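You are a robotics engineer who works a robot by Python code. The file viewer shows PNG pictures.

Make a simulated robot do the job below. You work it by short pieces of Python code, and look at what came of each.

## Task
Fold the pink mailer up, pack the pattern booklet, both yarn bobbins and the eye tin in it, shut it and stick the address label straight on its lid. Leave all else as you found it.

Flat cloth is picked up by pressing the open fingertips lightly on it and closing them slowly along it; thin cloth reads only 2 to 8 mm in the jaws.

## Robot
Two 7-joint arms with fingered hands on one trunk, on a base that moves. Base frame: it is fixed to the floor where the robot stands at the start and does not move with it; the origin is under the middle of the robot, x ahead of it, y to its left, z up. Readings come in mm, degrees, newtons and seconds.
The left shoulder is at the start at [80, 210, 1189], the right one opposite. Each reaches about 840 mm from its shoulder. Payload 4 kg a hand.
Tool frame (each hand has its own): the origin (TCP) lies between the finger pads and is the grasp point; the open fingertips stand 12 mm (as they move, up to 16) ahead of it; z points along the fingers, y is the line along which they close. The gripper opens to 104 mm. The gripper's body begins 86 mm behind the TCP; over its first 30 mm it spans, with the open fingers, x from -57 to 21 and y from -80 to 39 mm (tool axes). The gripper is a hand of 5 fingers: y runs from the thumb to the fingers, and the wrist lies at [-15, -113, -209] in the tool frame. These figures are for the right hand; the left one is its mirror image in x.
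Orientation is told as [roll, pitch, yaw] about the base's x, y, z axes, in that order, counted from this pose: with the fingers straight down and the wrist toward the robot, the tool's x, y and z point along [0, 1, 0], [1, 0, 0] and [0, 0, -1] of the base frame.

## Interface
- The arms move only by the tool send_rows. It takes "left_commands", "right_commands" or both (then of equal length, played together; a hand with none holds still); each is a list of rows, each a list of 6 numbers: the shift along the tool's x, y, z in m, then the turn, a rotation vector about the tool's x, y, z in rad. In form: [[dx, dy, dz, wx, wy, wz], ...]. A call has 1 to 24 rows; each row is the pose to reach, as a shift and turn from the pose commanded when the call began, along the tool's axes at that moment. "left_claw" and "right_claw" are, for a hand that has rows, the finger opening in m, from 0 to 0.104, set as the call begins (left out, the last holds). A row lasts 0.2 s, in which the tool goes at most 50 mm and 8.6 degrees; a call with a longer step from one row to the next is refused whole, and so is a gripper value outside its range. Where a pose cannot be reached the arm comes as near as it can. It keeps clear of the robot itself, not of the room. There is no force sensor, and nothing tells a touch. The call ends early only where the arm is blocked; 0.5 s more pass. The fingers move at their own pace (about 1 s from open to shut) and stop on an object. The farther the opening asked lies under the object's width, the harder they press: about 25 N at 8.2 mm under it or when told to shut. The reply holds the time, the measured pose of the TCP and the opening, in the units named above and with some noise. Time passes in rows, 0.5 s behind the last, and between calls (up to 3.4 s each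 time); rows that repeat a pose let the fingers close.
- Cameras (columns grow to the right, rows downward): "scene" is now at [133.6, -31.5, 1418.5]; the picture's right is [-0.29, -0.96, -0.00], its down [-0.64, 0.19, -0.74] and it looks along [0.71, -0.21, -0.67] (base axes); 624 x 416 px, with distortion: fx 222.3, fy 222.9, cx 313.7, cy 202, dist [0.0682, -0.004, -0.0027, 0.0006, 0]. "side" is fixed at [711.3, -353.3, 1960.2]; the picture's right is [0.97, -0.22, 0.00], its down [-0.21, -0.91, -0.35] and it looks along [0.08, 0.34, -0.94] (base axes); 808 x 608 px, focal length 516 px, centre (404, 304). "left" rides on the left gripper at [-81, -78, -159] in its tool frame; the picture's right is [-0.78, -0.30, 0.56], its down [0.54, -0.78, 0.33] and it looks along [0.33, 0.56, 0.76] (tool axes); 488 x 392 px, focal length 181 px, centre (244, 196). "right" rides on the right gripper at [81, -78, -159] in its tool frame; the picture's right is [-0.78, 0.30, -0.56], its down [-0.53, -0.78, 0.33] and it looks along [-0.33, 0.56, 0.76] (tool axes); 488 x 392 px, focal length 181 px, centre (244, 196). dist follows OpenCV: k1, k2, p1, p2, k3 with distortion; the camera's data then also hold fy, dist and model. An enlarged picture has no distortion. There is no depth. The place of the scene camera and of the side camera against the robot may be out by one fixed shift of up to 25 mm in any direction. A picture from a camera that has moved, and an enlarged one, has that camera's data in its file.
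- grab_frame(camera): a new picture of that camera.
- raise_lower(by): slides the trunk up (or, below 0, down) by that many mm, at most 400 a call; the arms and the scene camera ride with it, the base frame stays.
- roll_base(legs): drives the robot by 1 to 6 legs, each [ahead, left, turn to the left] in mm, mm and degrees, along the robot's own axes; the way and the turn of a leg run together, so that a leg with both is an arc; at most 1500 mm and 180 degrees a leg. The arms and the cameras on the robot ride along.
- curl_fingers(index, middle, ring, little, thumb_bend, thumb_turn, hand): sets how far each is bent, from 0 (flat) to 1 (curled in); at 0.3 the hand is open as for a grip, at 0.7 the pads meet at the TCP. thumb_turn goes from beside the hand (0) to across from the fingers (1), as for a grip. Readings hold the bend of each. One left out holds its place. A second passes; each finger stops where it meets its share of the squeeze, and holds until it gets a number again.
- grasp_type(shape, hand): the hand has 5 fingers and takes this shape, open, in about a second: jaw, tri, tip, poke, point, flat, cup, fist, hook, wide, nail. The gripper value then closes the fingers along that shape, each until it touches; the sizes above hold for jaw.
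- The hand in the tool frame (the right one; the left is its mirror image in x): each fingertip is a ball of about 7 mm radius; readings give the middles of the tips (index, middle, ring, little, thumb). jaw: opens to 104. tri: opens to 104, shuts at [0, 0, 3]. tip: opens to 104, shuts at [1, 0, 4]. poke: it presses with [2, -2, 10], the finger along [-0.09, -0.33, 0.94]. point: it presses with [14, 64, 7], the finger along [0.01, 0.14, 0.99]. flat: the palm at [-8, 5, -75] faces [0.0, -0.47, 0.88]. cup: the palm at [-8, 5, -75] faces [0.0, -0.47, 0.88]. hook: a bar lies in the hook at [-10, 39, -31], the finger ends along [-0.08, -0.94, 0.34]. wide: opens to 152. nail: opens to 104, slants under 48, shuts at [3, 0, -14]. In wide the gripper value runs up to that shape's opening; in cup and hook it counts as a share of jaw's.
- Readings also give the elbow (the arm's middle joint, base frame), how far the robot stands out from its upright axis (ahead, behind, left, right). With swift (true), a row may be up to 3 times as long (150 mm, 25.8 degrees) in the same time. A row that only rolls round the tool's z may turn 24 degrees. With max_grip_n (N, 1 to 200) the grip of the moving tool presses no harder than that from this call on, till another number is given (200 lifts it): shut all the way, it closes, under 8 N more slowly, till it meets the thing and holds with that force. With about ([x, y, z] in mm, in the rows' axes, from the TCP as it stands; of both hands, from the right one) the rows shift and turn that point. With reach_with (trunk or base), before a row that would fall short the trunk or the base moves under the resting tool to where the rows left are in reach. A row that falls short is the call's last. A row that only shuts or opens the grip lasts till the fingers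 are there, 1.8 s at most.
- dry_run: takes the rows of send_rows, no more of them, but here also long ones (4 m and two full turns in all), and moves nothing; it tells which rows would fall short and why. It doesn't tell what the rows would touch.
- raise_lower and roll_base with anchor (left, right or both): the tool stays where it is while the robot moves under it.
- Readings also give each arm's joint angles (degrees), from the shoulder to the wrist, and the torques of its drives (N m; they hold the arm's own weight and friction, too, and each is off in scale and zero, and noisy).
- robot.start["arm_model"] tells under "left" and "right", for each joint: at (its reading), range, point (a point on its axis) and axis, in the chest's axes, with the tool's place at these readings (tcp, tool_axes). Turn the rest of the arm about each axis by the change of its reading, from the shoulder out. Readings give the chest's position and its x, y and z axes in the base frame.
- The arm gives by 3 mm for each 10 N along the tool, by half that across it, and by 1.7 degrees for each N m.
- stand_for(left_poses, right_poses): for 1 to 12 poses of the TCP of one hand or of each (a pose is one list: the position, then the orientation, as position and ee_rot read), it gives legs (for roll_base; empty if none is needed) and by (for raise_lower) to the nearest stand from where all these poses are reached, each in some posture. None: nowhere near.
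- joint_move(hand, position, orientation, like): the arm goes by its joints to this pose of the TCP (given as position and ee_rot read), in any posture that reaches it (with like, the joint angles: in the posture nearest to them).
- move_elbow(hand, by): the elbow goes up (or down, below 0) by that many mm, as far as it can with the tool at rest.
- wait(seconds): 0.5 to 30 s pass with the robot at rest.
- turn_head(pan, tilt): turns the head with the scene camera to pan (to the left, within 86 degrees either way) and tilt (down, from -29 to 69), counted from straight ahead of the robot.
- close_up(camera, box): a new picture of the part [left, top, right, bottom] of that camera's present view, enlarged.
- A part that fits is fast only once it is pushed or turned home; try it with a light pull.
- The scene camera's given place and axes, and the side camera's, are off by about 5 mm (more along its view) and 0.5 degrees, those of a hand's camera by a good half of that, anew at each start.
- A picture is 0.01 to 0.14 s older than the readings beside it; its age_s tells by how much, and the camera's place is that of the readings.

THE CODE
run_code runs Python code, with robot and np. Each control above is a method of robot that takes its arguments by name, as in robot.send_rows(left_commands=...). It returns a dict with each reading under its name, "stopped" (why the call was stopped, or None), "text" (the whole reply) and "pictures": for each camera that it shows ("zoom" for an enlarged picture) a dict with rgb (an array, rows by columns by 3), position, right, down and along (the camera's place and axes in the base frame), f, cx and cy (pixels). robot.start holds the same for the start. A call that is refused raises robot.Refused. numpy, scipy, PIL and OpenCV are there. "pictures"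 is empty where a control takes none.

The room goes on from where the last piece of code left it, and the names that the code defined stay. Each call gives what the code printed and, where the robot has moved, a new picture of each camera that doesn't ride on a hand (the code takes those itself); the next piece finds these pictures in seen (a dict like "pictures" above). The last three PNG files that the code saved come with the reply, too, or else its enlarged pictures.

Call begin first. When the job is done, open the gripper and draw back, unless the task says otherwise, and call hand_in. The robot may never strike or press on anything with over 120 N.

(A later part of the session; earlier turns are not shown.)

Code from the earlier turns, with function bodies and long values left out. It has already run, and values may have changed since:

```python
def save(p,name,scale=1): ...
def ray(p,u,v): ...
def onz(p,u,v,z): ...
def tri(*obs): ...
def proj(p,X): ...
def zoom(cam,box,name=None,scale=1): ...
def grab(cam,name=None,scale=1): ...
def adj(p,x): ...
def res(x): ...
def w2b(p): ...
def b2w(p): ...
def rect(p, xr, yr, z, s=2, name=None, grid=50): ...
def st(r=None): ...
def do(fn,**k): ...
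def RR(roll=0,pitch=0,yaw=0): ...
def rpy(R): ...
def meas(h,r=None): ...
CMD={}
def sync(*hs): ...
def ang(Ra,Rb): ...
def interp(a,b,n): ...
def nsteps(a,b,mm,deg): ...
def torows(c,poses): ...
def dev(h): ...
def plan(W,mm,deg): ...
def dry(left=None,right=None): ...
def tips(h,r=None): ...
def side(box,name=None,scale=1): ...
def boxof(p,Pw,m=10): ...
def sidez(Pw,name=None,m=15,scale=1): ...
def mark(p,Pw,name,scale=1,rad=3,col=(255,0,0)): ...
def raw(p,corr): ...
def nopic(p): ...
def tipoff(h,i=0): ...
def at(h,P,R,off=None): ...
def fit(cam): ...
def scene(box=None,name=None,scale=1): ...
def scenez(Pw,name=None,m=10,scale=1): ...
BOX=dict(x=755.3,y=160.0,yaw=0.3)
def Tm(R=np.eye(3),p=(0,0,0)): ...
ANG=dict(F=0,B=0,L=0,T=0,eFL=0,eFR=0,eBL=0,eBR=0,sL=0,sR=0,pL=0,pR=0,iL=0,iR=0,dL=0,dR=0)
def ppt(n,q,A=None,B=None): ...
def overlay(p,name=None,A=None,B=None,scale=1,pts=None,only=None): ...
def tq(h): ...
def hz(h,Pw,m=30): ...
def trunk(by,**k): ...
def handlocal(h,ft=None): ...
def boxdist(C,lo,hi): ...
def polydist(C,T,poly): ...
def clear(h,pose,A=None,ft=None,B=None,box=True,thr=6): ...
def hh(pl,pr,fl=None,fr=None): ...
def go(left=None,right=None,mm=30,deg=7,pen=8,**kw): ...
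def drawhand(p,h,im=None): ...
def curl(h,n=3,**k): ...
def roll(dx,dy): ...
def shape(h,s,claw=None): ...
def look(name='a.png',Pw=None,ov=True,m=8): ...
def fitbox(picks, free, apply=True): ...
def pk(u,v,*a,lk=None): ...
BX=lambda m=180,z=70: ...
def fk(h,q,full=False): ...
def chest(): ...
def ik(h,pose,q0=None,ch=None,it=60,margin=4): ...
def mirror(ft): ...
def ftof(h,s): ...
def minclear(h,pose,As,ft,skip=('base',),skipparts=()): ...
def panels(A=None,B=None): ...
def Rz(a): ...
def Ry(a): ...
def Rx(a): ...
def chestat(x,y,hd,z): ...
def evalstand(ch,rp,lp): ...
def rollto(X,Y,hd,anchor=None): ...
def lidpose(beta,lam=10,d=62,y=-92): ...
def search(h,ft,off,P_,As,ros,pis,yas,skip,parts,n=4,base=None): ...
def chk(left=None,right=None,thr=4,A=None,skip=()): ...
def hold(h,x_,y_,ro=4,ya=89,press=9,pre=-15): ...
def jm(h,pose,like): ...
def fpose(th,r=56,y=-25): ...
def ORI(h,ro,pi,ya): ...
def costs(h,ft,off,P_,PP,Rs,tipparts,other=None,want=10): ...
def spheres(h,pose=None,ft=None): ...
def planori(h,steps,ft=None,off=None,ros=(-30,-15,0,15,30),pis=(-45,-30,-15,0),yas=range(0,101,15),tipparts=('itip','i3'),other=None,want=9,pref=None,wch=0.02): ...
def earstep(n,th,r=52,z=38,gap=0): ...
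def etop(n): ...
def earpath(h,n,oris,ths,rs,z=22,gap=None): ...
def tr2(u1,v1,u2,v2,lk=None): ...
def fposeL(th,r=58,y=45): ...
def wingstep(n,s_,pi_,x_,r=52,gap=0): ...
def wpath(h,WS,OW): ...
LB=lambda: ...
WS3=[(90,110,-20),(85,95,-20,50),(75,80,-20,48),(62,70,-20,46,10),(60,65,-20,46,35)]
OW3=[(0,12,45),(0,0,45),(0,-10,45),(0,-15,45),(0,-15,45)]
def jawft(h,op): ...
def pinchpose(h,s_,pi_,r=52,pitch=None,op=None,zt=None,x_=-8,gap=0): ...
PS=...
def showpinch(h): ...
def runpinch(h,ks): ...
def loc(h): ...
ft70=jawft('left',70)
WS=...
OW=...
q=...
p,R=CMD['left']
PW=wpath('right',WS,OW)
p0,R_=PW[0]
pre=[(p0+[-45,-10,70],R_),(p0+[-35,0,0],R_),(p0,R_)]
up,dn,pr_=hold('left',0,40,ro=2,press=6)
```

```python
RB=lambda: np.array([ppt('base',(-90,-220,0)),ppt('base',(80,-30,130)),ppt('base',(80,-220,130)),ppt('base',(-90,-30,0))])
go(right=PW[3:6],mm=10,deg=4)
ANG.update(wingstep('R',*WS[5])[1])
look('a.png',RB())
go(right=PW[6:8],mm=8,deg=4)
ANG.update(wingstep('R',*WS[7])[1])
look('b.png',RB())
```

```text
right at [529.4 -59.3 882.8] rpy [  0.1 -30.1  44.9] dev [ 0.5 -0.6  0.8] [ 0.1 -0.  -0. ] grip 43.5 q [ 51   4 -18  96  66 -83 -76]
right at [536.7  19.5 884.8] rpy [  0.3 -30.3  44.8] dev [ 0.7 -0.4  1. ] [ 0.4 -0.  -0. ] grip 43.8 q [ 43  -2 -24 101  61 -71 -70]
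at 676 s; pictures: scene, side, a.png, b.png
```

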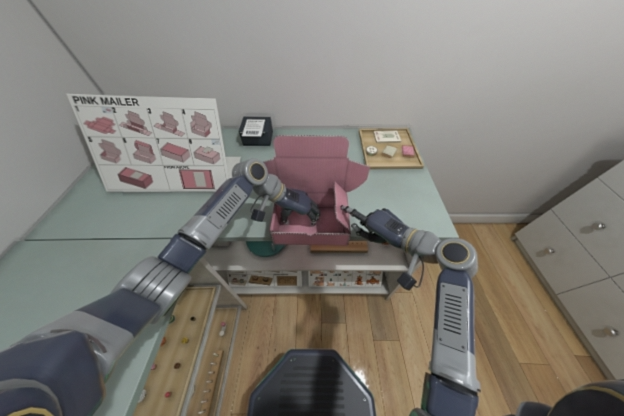

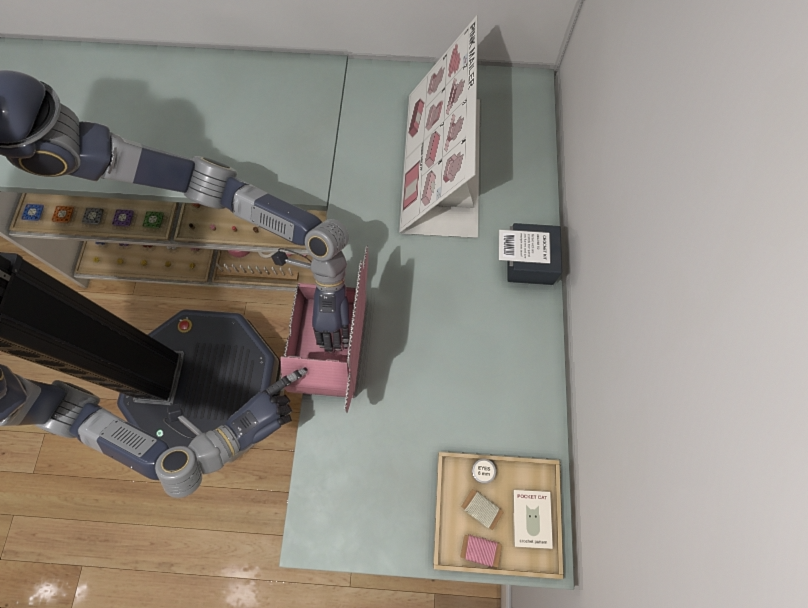

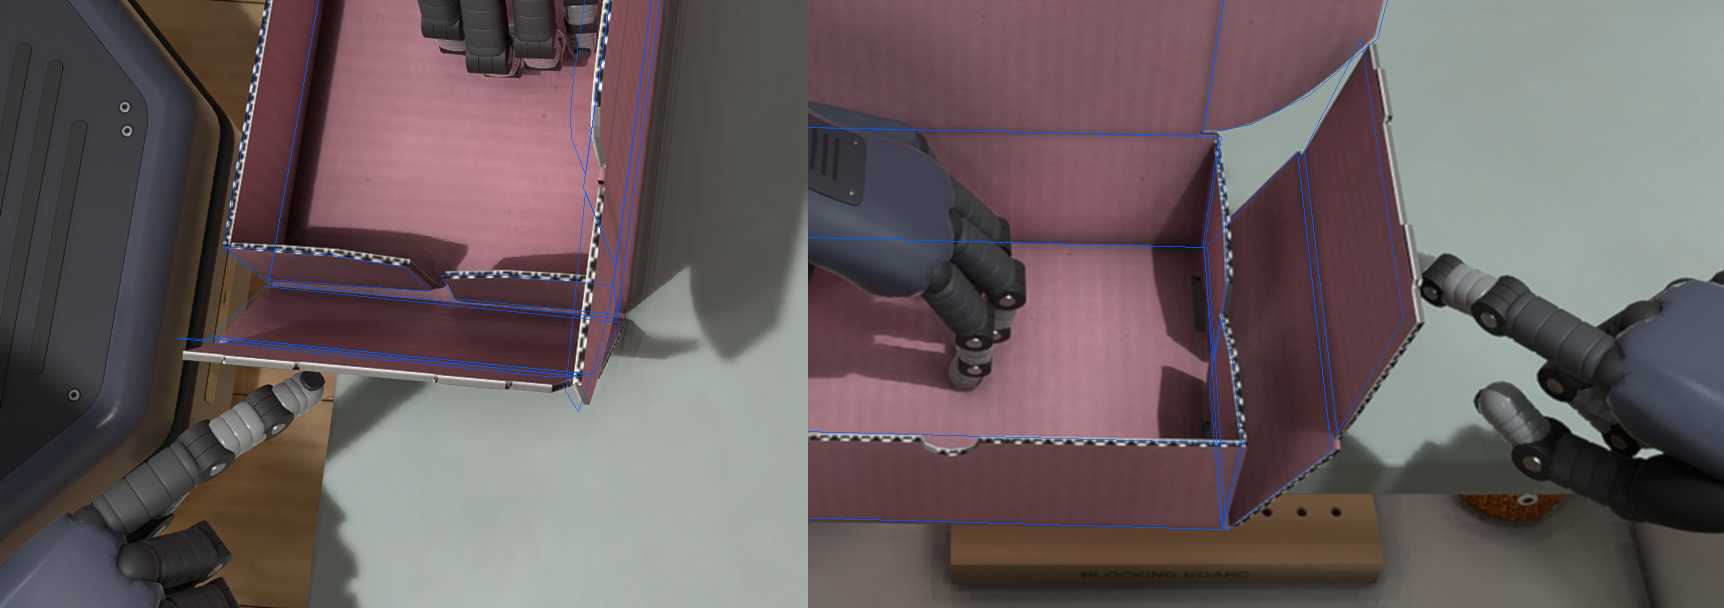

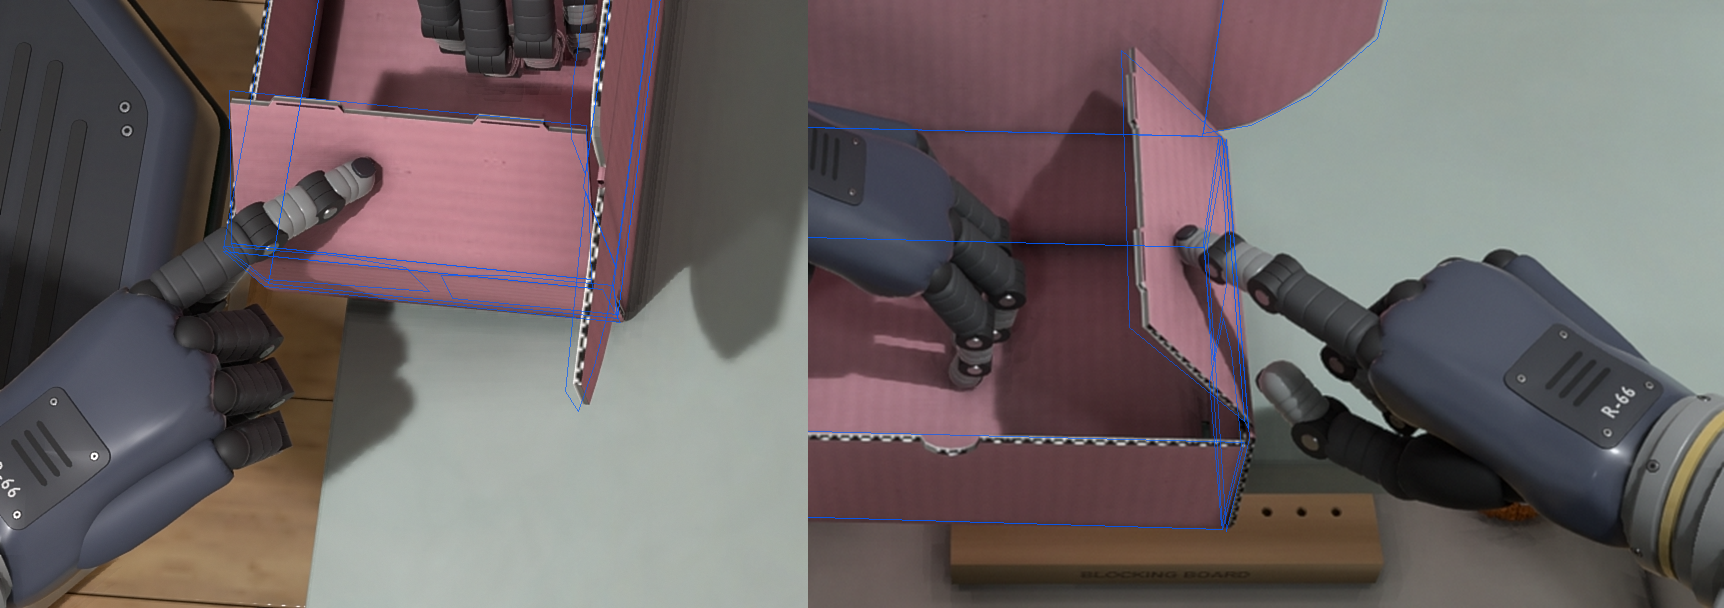

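```python
PW=wpath('right',WS,OW)
go(right=PW[8:10],mm=6,deg=3)
ANG.update(wingstep('R',*WS[9])[1])
look('a.png',RB())
go(right=PW[10:12],mm=6,deg=3)
ANG.update(wingstep('R',*WS[11])[1])
look('b.png',RB())
```

```text
right at [522.6  38.9 892.9] rpy [ 0.1 -0.4 44.8] dev [-0.6  0.9  1.8] [ 0.4 -0.2 -0.2] grip 44.6 q [ 30  15 -34 106  31 -87 -32]
right at [524.7  33.3 889.1] rpy [ 0.  21.7 45.1] dev [1.7 1.1 1.7] [ 0.2 -0.2  0.1] grip 45.2 q [  21   31  -40   94   27 -102  -18]
at 681 s; pictures: scene, side, a.png, b.png
```

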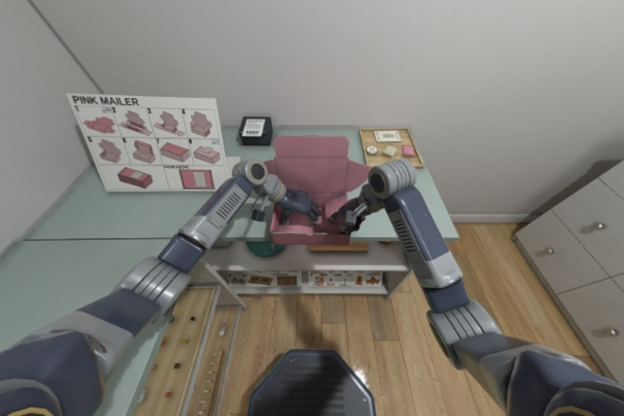

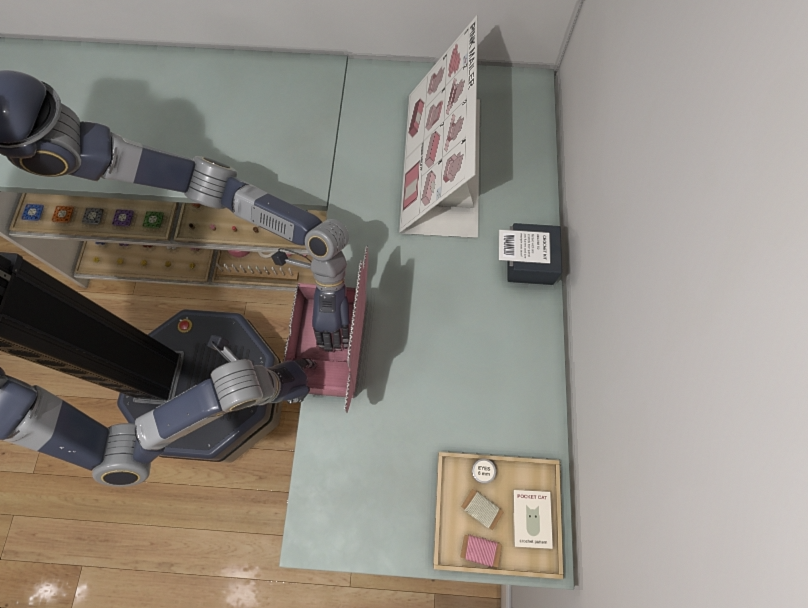

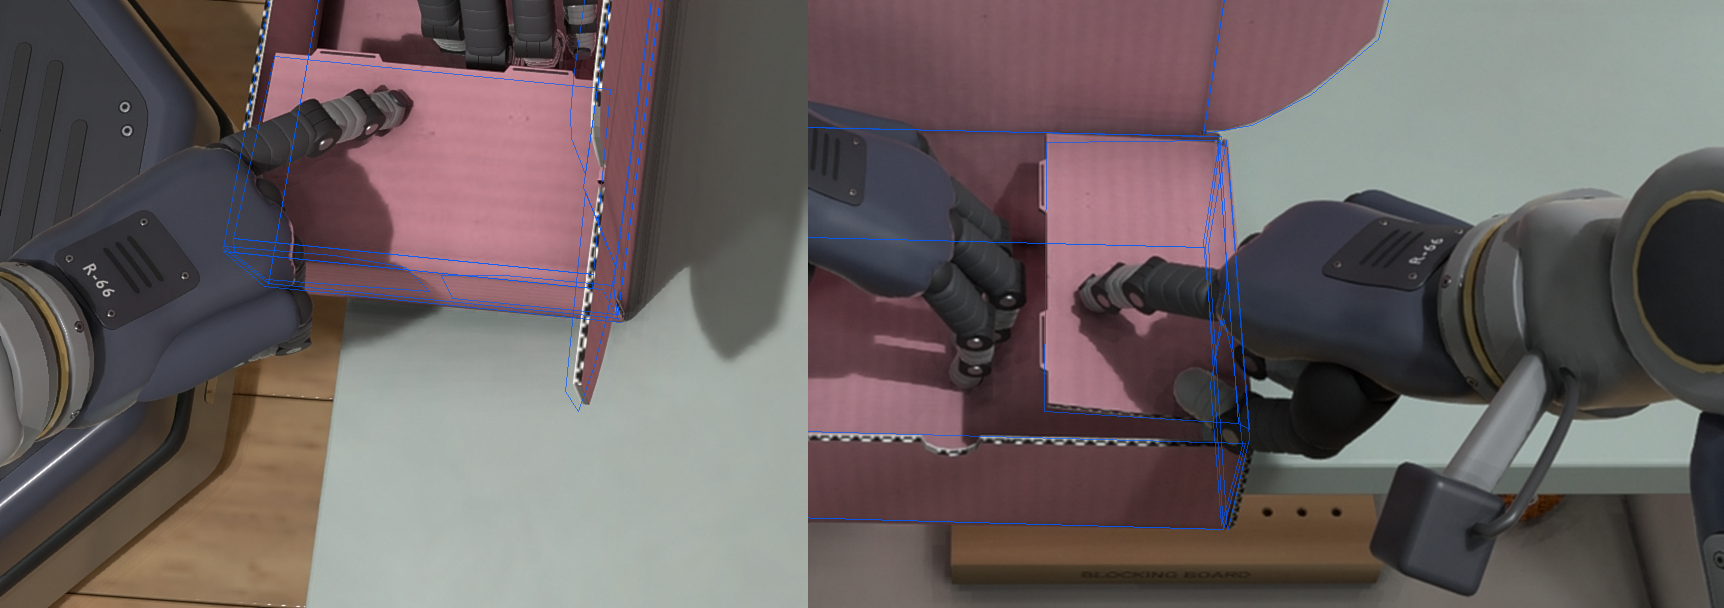

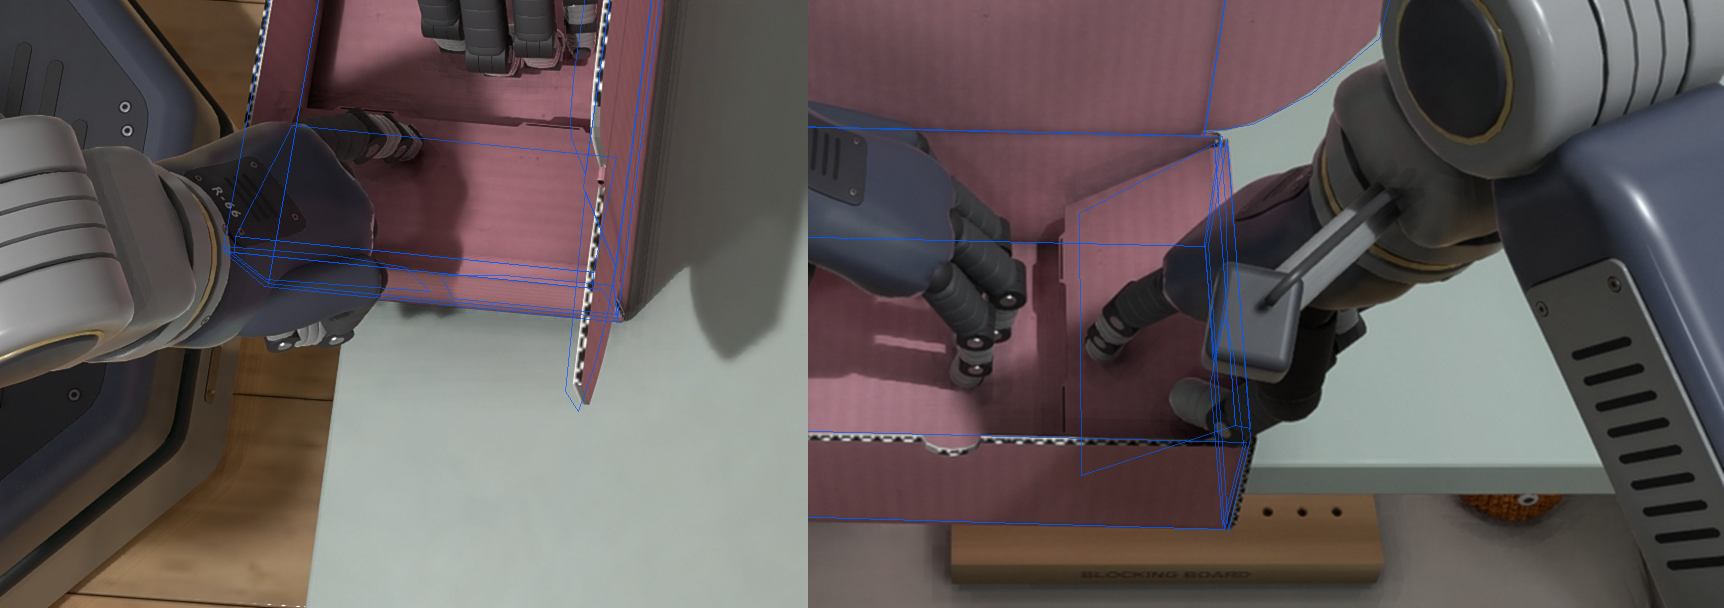

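```python
P3=wpath('right',WS3,OW3)
for w,ps in zip(WS3,P3): print(w,clear('right',ps,wingstep('R',*w)[1],thr=5))
go(right=P3,mm=8,deg=4)
p,R=CMD['right']
go(right=(p+[-15,-30,35],R),mm=15)
ANG.update(wingstep('R',66,80,0)[1])
look('a.png',RB())
```

```text
(90, 110, -20) [('iR', 'itip', 0.1)]
(85, 95, -20, 50) [('iR', 'itip', 0.1)]
(75, 80, -20, 48) [('iR', 'itip', 0.1)]
(62, 70, -20, 46, 10) []
(60, 65, -20, 46, 35) []
right at [523.5 -60.7 914.8] rpy [  0.1 -15.   44.9] dev [-0.7  0.8  0.5] [ 0.1  0.1 -0.1] grip 43.7 q [ 48  12 -23 105  52 -90 -57]
right at [508.6 -93.2 949.7] rpy [  0.  -15.2  45.1] dev [-0.7 -1.7  0.4] [ 0.1 -0.1  0.1] grip 43.7 q [ 51  16 -20 107  56 -98 -55]
at 686 s; pictures: scene, side, a.png
```

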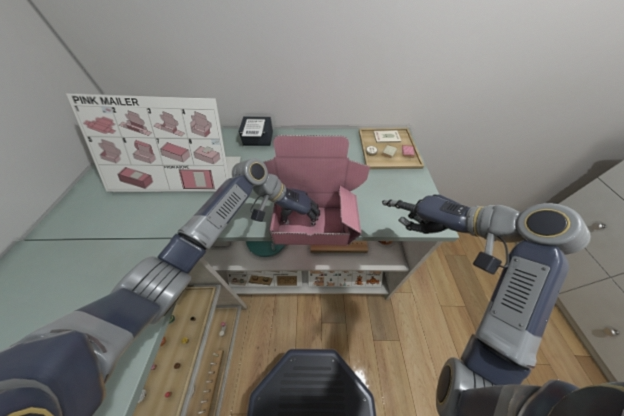

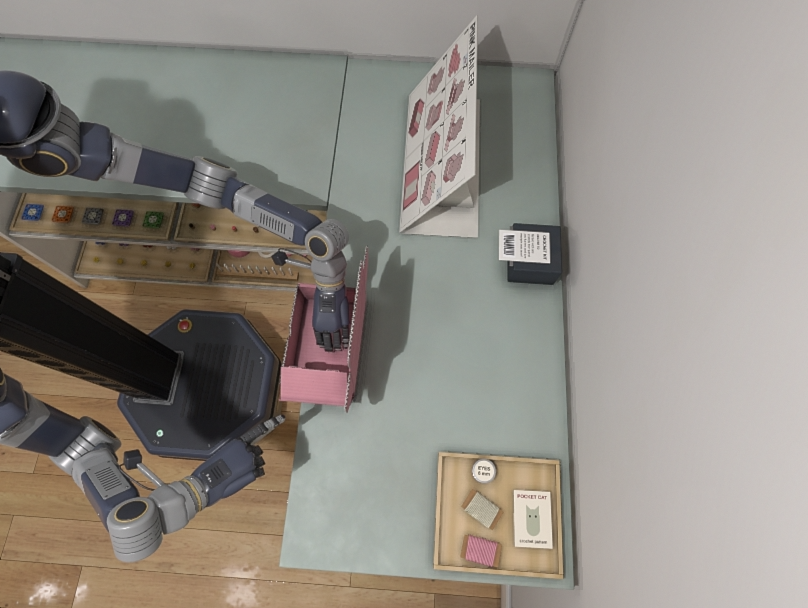

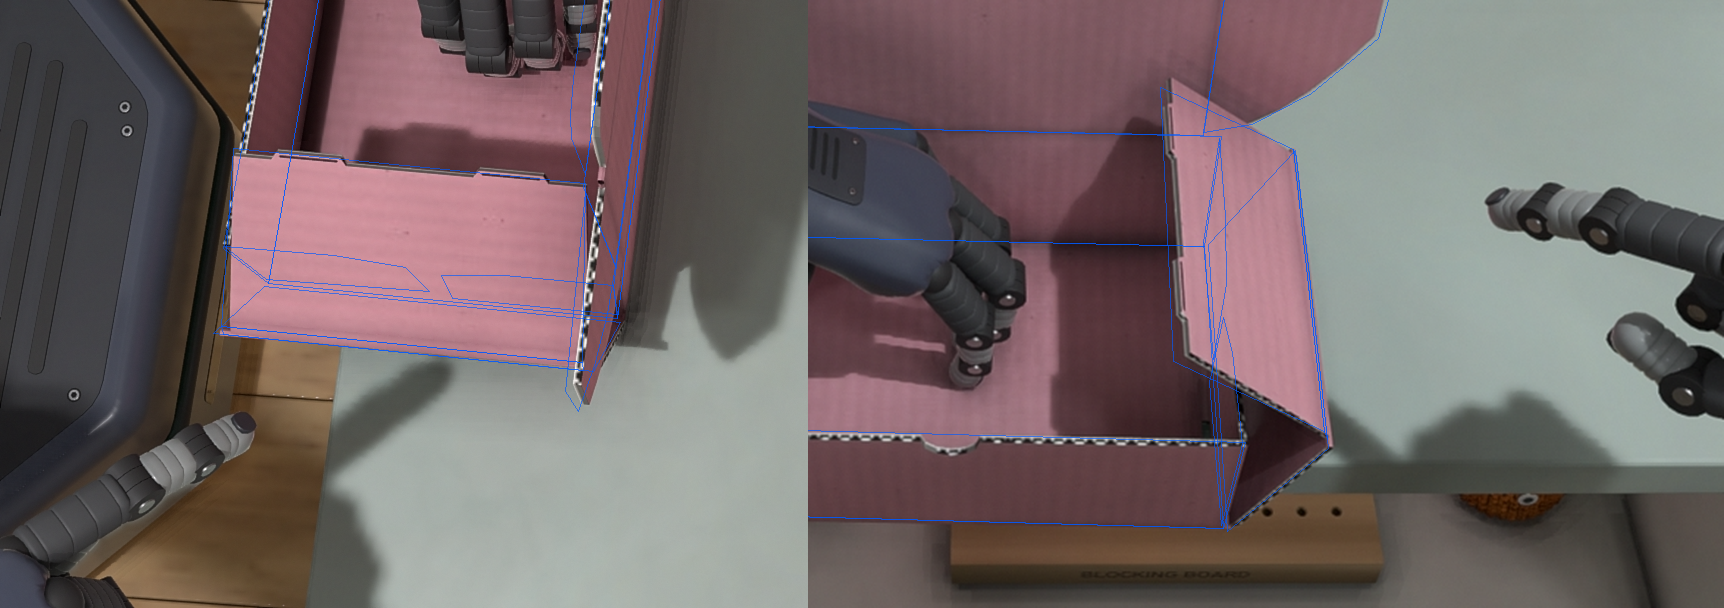

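```python
shape('right','jaw')
showpinch('right')
ps0=pinchpose('right',**PS[0])[0]; print(ps0[0],CMD['right'][0])
print(chk(right=[(ps0[0]+[-10,-45,35],ps0[1]),ps0]))
```

```text
right [[6.5, 56.6, 3.4], [-11.5, 58.6, 4.1], [-27.0, 59.4, 1.4], [-43.1, 56.1, -18.0], [0.1, -59.8, 1.8]] [0.31, 0.3, 0.3, 0.31, 0.33, 0.97]
66 80 90 -20 [] ('palm', 'mtip', 112.1) 0 [  30   43  -27   63   77 -100  -83]
70 82 90 -20 [('iR', 'mtip', 0.5)] ('m1', 'mtip', 92.1) 0 [ 28  41 -26  62  75 -98 -83]
85 85 90 -17 [('iR', 'mtip', 0.5)] ('m1', 'mtip', 61.8) 0 [ 24  40 -26  65  71 -95 -81]
90 95 76 -14 [('iR', 'mtip', 0.3)] ('m1', 'mtip', 47.8) 0 [ 21  39 -27  65  68 -94 -79]
90 105 63 -12 [('iR', 'mtip', 0.1)] ('m1', 'mtip', 44.5) 0 [ 20  39 -26  65  65 -93 -78]
90 115 51.5 -9 [('sR', 'ttip', 1.3), ('iR', 'itip', -0.1)] ('m1', 'mtip', 42.7) 0 [ 18  39 -26  66  62 -92 -77]
90 130 45.6 -4 [('eFR', 'ttip', 4.9), ('sR', 'ttip', 1.1), ('iR', 'itip', -0.3)] ('m1', 'm2', 42.8) 0 [ 17  39 -28  66  58 -92 -75]
90 143 38.4 0 [('eFR', 'ttip', 4.8), ('sR', 'ttip', 1.0), ('iR', 'itip', -0.4)] ('m1', 'm2', 45.1) 0 [ 16  39 -28  66  54 -92 -74]
90 155 30.1 2 [('eFR', 'ttip', 4.7), ('sR', 'ttip', 0.9), ('iR', 'itip', -0.4)] ('m1', 'm1', 50.7) 0 [ 15  39 -28  66  52 -92 -74]
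90 167 20.5 2 [('eFR', 'ttip', 4.8), ('sR', 'ttip', 1.0), ('iR', 'itip', -0.4)] ('m1', 'm1', 56.3) 0 [ 15  39 -27  65  51 -92 -75]
90 180 9 2 [('eFR', 'itip', 1.9), ('eBR', 'mtip', 4.6), ('sR', 'ttip', 1.1), ('pR', 'l1', 1.9), ('iR', 'itip', -0.4)] ('m1', 'm1', 65.4) 0 [ 16  38 -26  65  51 -92 -77]
[588.57  -1.27 929.37] [509.23 -91.51 949.25]
chk {} hands ('palm', 'mtip', 106.7)
{}
at 689 s; pictures: scene, side
```

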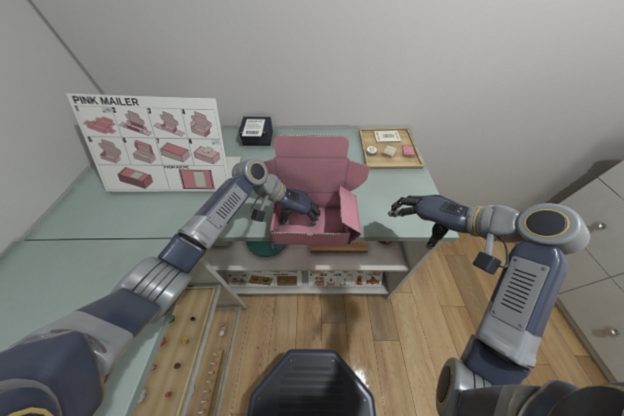

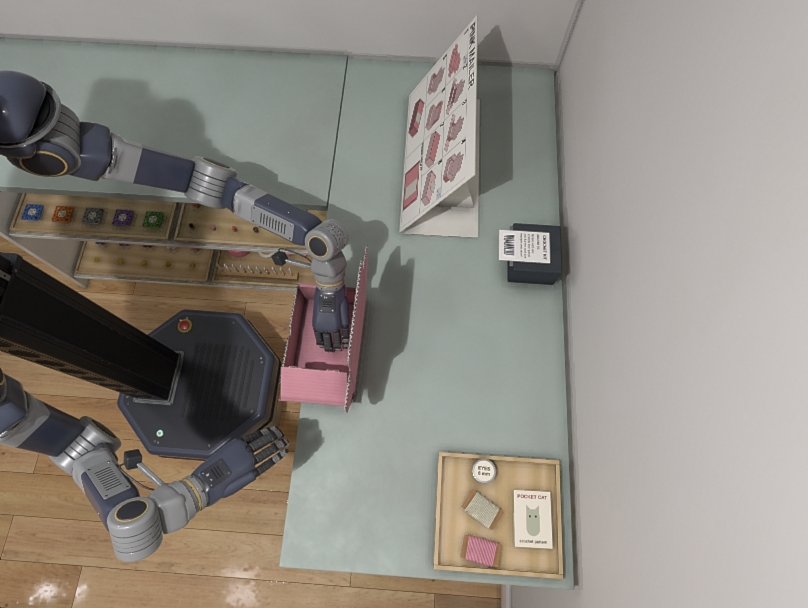

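```python
go(right=[(ps0[0]+[-10,-45,35],ps0[1])],right_claw=0.09,mm=25)
go(right=ps0,mm=12)
runpinch('right',PS[1:6])
look('a.png',RB())
runpinch('right',PS[6:9])
look('b.png',RB())
hz('left',np.array([ppt('base',(-60,-100,0)),ppt('base',(60,-100,0))]),25)
```

```text
right at [579.6 -45.  966.8] rpy [  0.1 -20.3  88.8] dev [1.  1.3 2.4] [0.3 0.1 0.3] grip 92.8 q [  36   46  -26   65   80 -108  -80]
right at [589.3  -1.3 931. ] rpy [  0.1 -20.2  88.7] dev [0.7 0.  1.6] [0.2 0.1 0.2] grip 92.8 q [  31   43  -27   64   77 -101  -82]
70 82 90 92.8 [[-11.0, -97.0, 105.0], [5.0, -95.0, 109.0], [-6.0, -194.0, 74.0]] [ 2.1 -1.5  0.9]
85 85 90 90.3 [[-14.0, -65.0, 98.0], [4.0, -66.0, 98.0], [-8.0, -166.0, 69.0]] [ 0.3 -0.2  1.8]
90 95 76 74.2 [[-13.0, -52.0, 85.0], [4.0, -54.0, 82.0], [-7.0, -144.0, 61.0]] [1.1 0.3 0.7]
90 105 63 61.1 [[-14.0, -55.0, 73.0], [3.0, -54.0, 74.0], [-7.0, -130.0, 60.0]] [0.2 0.3 1.9]
90 115 51.5 42.6 [[-12.0, -66.0, 63.0], [5.0, -62.0, 64.0], [-6.0, -117.0, 57.0]] [ 1.6 -2.4  1.1]
90 130 45.6 43.4 [[-12.0, -64.0, 54.0], [4.0, -62.0, 55.0], [-7.0, -119.0, 49.0]] [1.3 0.  4.1]
90 143 38.4 36.5 [[-13.0, -71.0, 42.0], [5.0, -69.0, 43.0], [-7.0, -119.0, 43.0]] [ 1.4 -0.1  2.4]
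90 155 30.1 29.1 [[-12.0, -82.0, 36.0], [6.0, -80.0, 36.0], [-6.0, -118.0, 38.0]] [ 2.  -1.9  3.5]
at 705 s; pictures: scene, side, a.png, b.png
```

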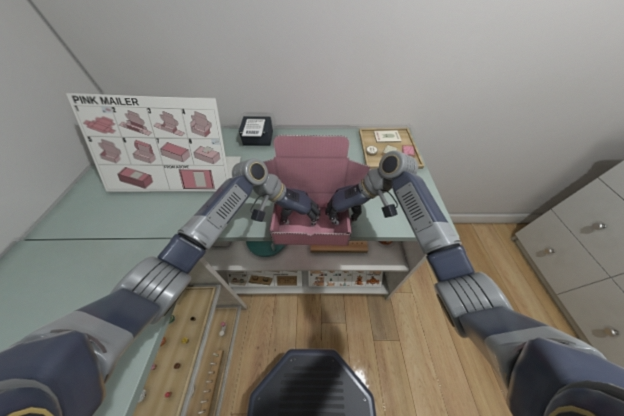

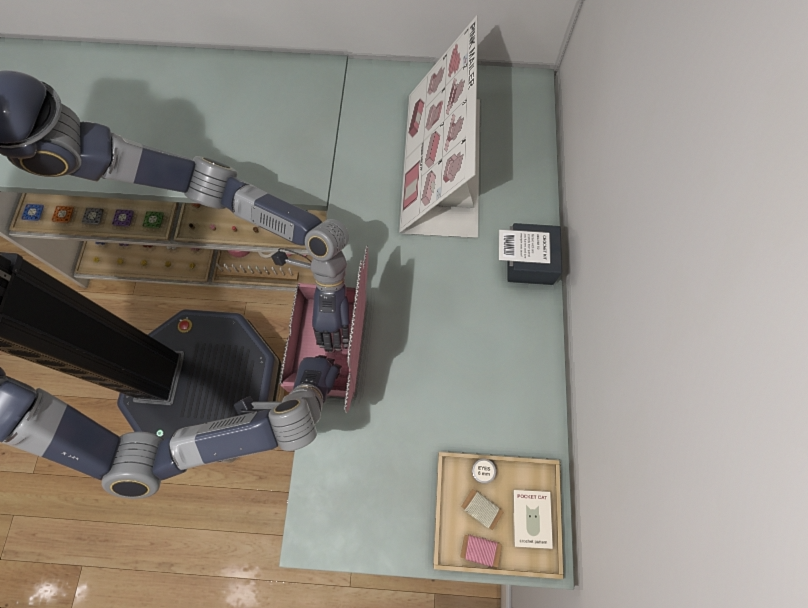

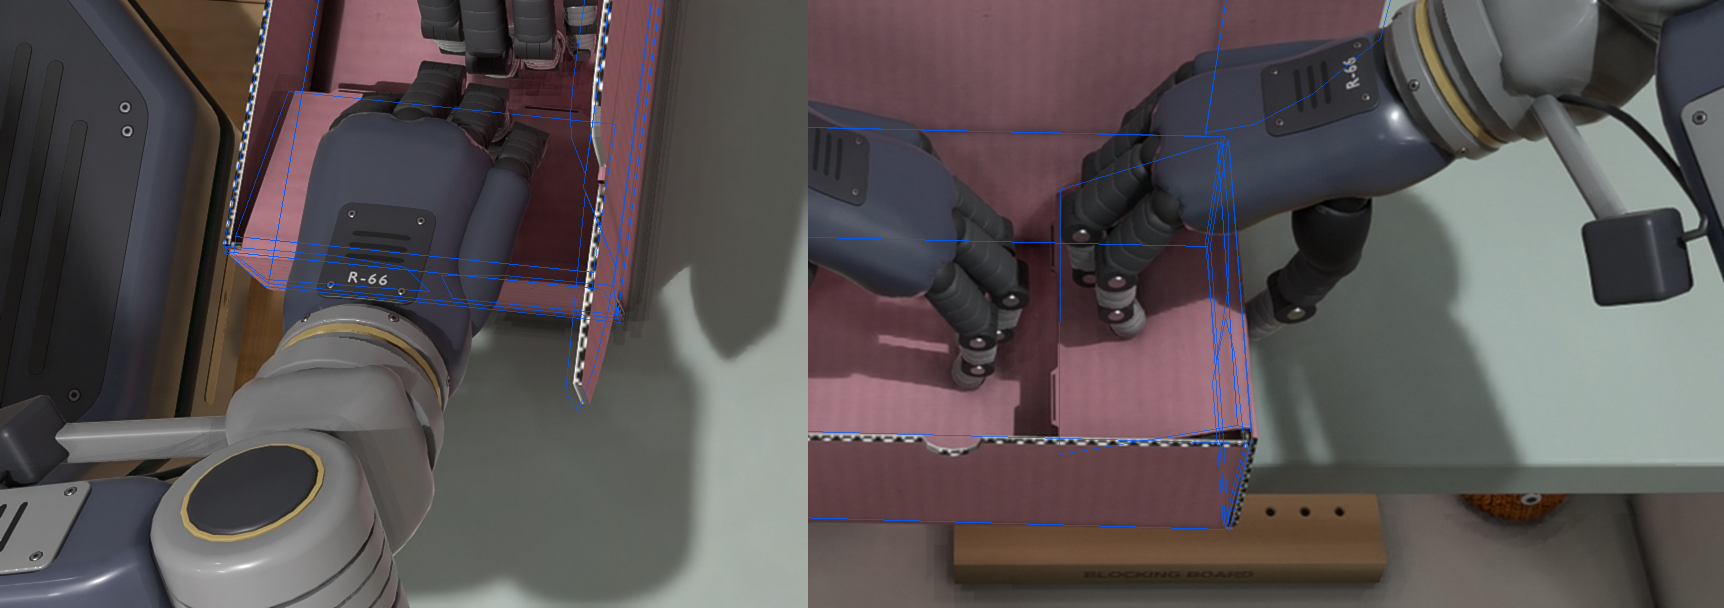

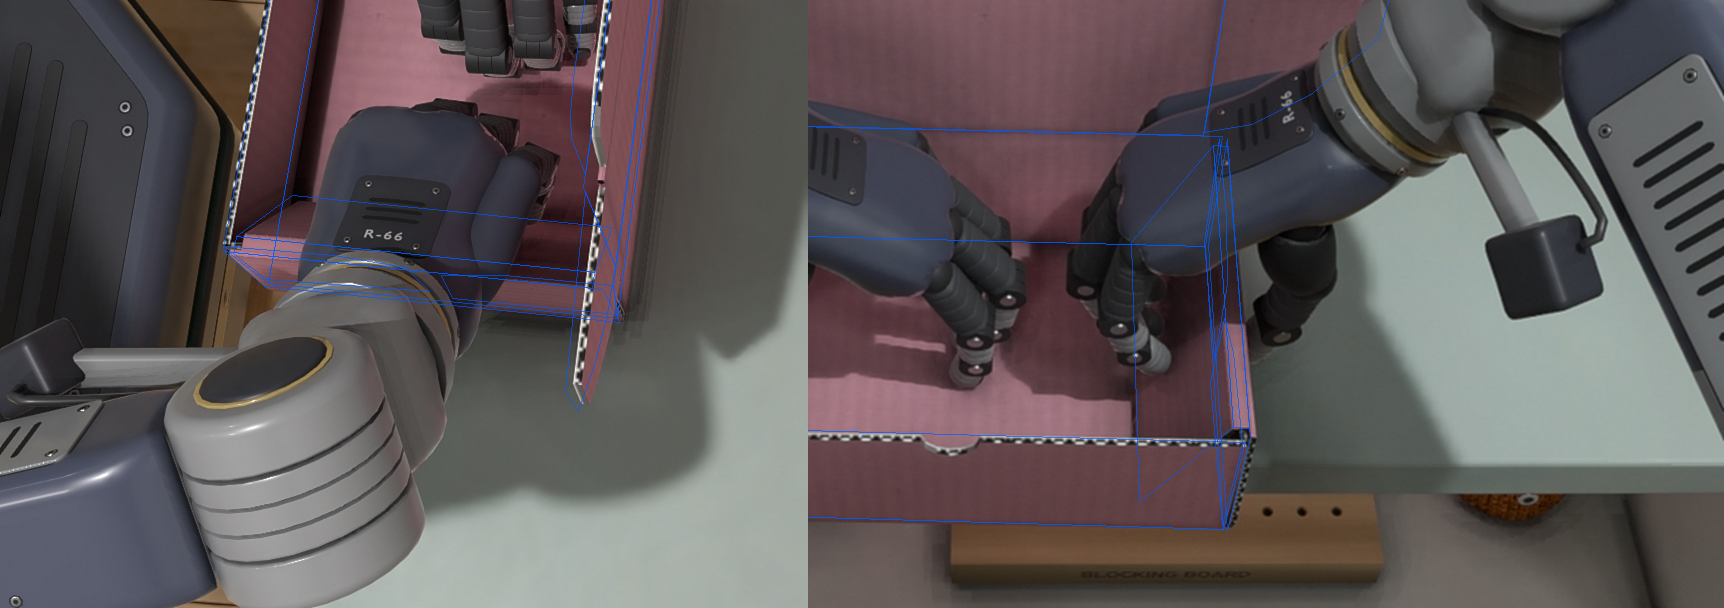

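```python
p,R=CMD['right']; T0=panels()['base'][0]; print((p-T0[:3,3])@T0[:3,:3])
tgt=(ppt('base',(-5.5,-107,40)),R)
r=go(right=[tgt,tgt,tgt],right_claw=0.0,max_grip_n=25,mm=3)
print(np.round((tips('right')[[0,1,4]]-T0[:3,3])@T0[:3,:3],0))
hz('left',np.array([ppt('base',(-60,-108,0)),ppt('base',(60,-108,0))]),14)
```

```text
[ -8.   -98.8   36.36]
right at [592.2  54.5 860.7] rpy [-0.   1.7 88.6] dev [-0.2  2.2 -0.6] [ 0.4 -0.   0.1] grip 19.4 q [ 22  42 -39  67  59 -90 -72]
[[ -11.  -87.   36.]
 [   4.  -86.   36.]
 [  -5. -118.   38.]]
at 706 s; pictures: scene, side, 749_zoom.png
```

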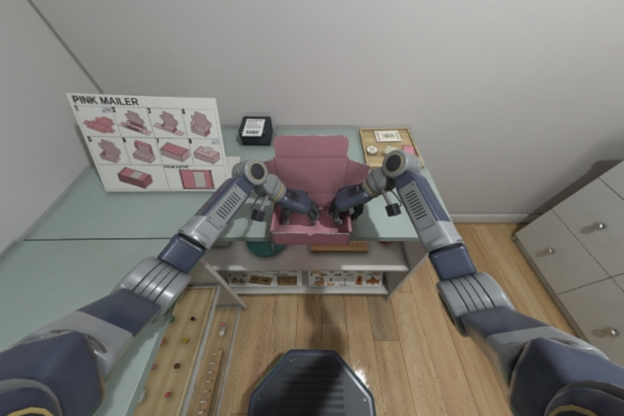

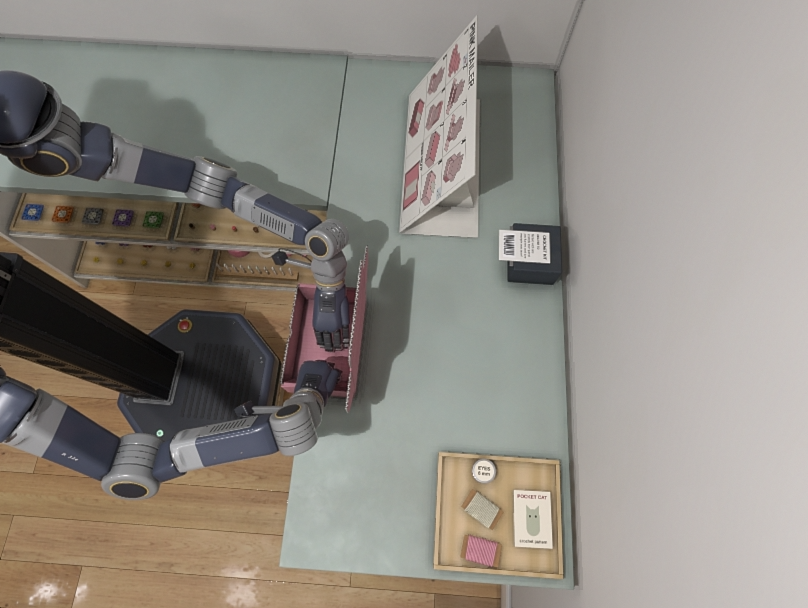

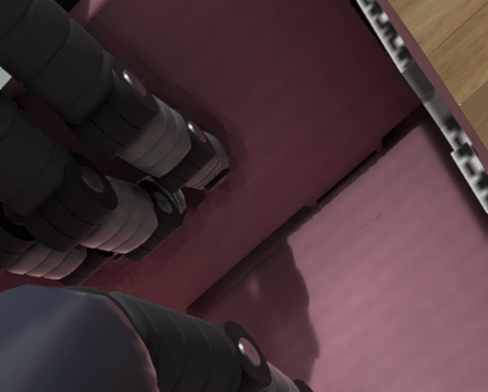

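```python
for z_,y_ in ((42,-109),(44,-110)):
    tgt=(ppt('base',(-5.5,y_,z_)),R)
    r=go(right=[tgt,tgt,tgt],right_claw=0.0,max_grip_n=25,mm=3)
    print(np.round((tips('right')[[0,1,4]]-T0[:3,3])@T0[:3,:3],0))
    if r['right_grip_width']<13: break
hz('left',np.array([ppt('base',(-60,-108,0)),ppt('base',(60,-108,0))]),14)
```

```text
right at [593.5  51.4 864.2] rpy [ 0.   1.7 88.3] dev [1.1 1.  0.9] [ 0.4 -0.  -0.2] grip 18.5 q [ 22  42 -39  67  59 -90 -72]
[[ -10.  -91.   39.]
 [   6.  -90.   40.]
 [  -4. -121.   41.]]
right at [592.1  48.1 865.3] rpy [-0.1  1.8 88.3] dev [-0.3 -1.2  0. ] [ 0.3 -0.1 -0.2] grip 13.4 q [ 22  42 -39  67  59 -90 -71]
[[ -11.  -99.   41.]
 [   5.  -99.   41.]
 [  -5. -121.   42.]]
at 708 s; pictures: scene, side, 754_zoom.png
```

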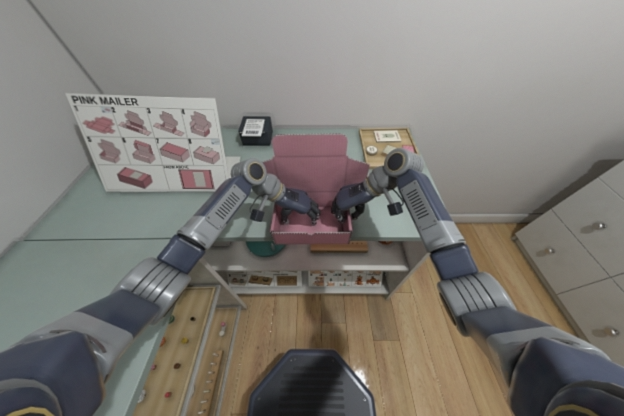

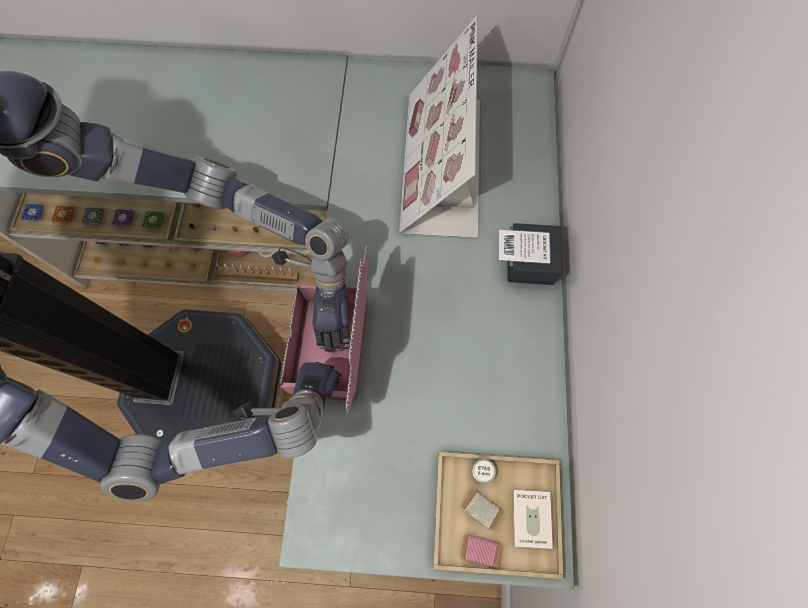

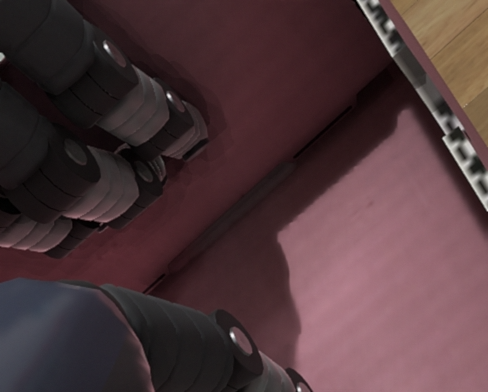

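```python
r=go(right=[tgt,tgt,tgt],mm=3)
tgt=(ppt('base',(-5.5,-110,40)),R)
r=go(right=[tgt,tgt,tgt],mm=2)
hz('left',np.array([ppt('base',(-60,-108,0)),ppt('base',(60,-108,0))]),14)
r=go(right=[tgt]*4,right_claw=0.024)
r=go(right=[tgt]*4,right_claw=0.05)
hz('left',np.array([ppt('base',(-60,-108,0)),ppt('base',(60,-108,0))]),14)
ANG.update(wingstep('R',90,180,0)[1])
```

```text
right at [592.5  48.3 865.3] rpy [-0.1  1.8 88.3] dev [ 0.1 -1.   0. ] [ 0.3 -0.1 -0.2] grip 8.5 q [ 22  42 -39  67  59 -90 -72]
right at [592.4  49.3 861.8] rpy [-0.1  1.8 88.4] dev [-0.  -0.   0.5] [ 0.3 -0.1 -0.1] grip 8.6 q [ 22  42 -39  67  59 -90 -72]
right at [593.1  49.9 862.1] rpy [-0.1  1.8 88.3] dev [0.7 0.5 0.8] [ 0.3 -0.1 -0.2] grip 23.2 q [ 22  42 -39  67  59 -90 -72]
right at [593.1  49.9 862.2] rpy [-0.1  1.8 88.3] dev [0.7 0.5 0.9] [ 0.3 -0.1 -0.2] grip 47.4 q [ 22  42 -39  67  59 -90 -72]
at 713 s; pictures: scene, side, 759_zoom.png, 763_zoom.png
```

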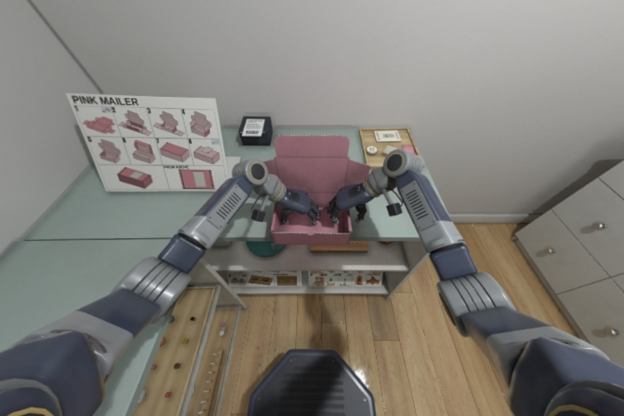

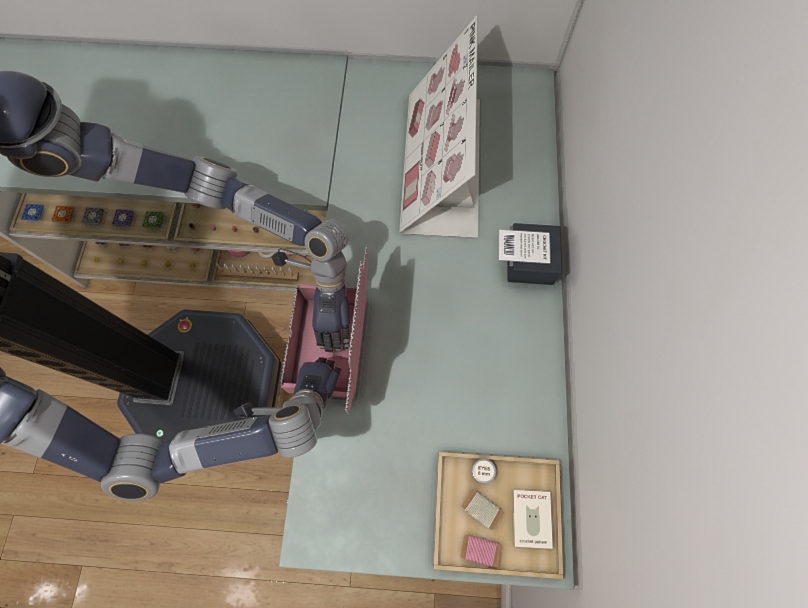

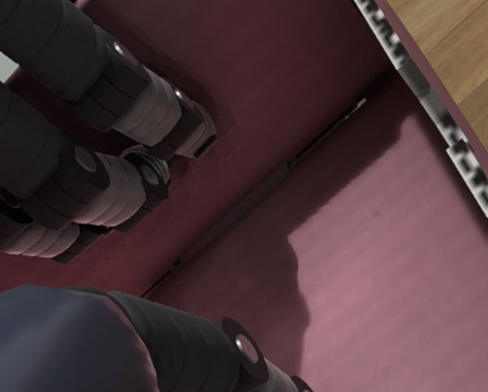

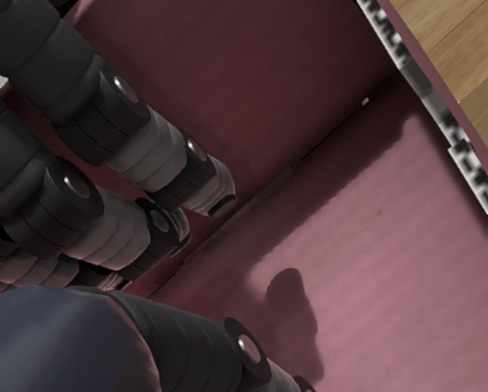

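```python
up,dn,pr_=hold('left',0,40,ro=2)
go(left=[dn,(up[0]+[15,0,15],up[1])],mm=15,pen=13)
RL=Rz(BOX['yaw'])@ORI('left',0,2,90)
a=(ppt('base',(-5.5,109,125)),RL); b=(ppt('base',(-5.5,109,44)),RL)
print(chk(left=[a,b]))
go(left=a,left_claw=0.05,mm=15)
print(clear('left',b,thr=8))
go(left=b,mm=12)
look('a.png',BX(30,80))
```

```text
left at [603.  200.3 945.5] rpy [  1.8   0.  -90.3] dev [1.3 0.7 1.2] [0.  0.2 0.2] grip 70.2 q [ 19  53 -47  71  69 -88 -58]
chk {} hands ('mtip', 'm1', 74.4)
{}
left at [598.  270.2 947.6] rpy [ -0.2   1.8 -91.4] dev [-0.   1.9  1.3] [-0.2  0.2  0.1] grip 50.3 q [ 26  53 -45  71  70 -96 -64]
[]
left at [597.7 269.1 865.6] rpy [ -0.2   1.8 -91.4] dev [-0.4  0.8  0.3] [-0.2  0.2  0.1] grip 50.3 q [ 26  46 -49  65  67 -88 -72]
at 719 s; pictures: scene, side, a.png
```

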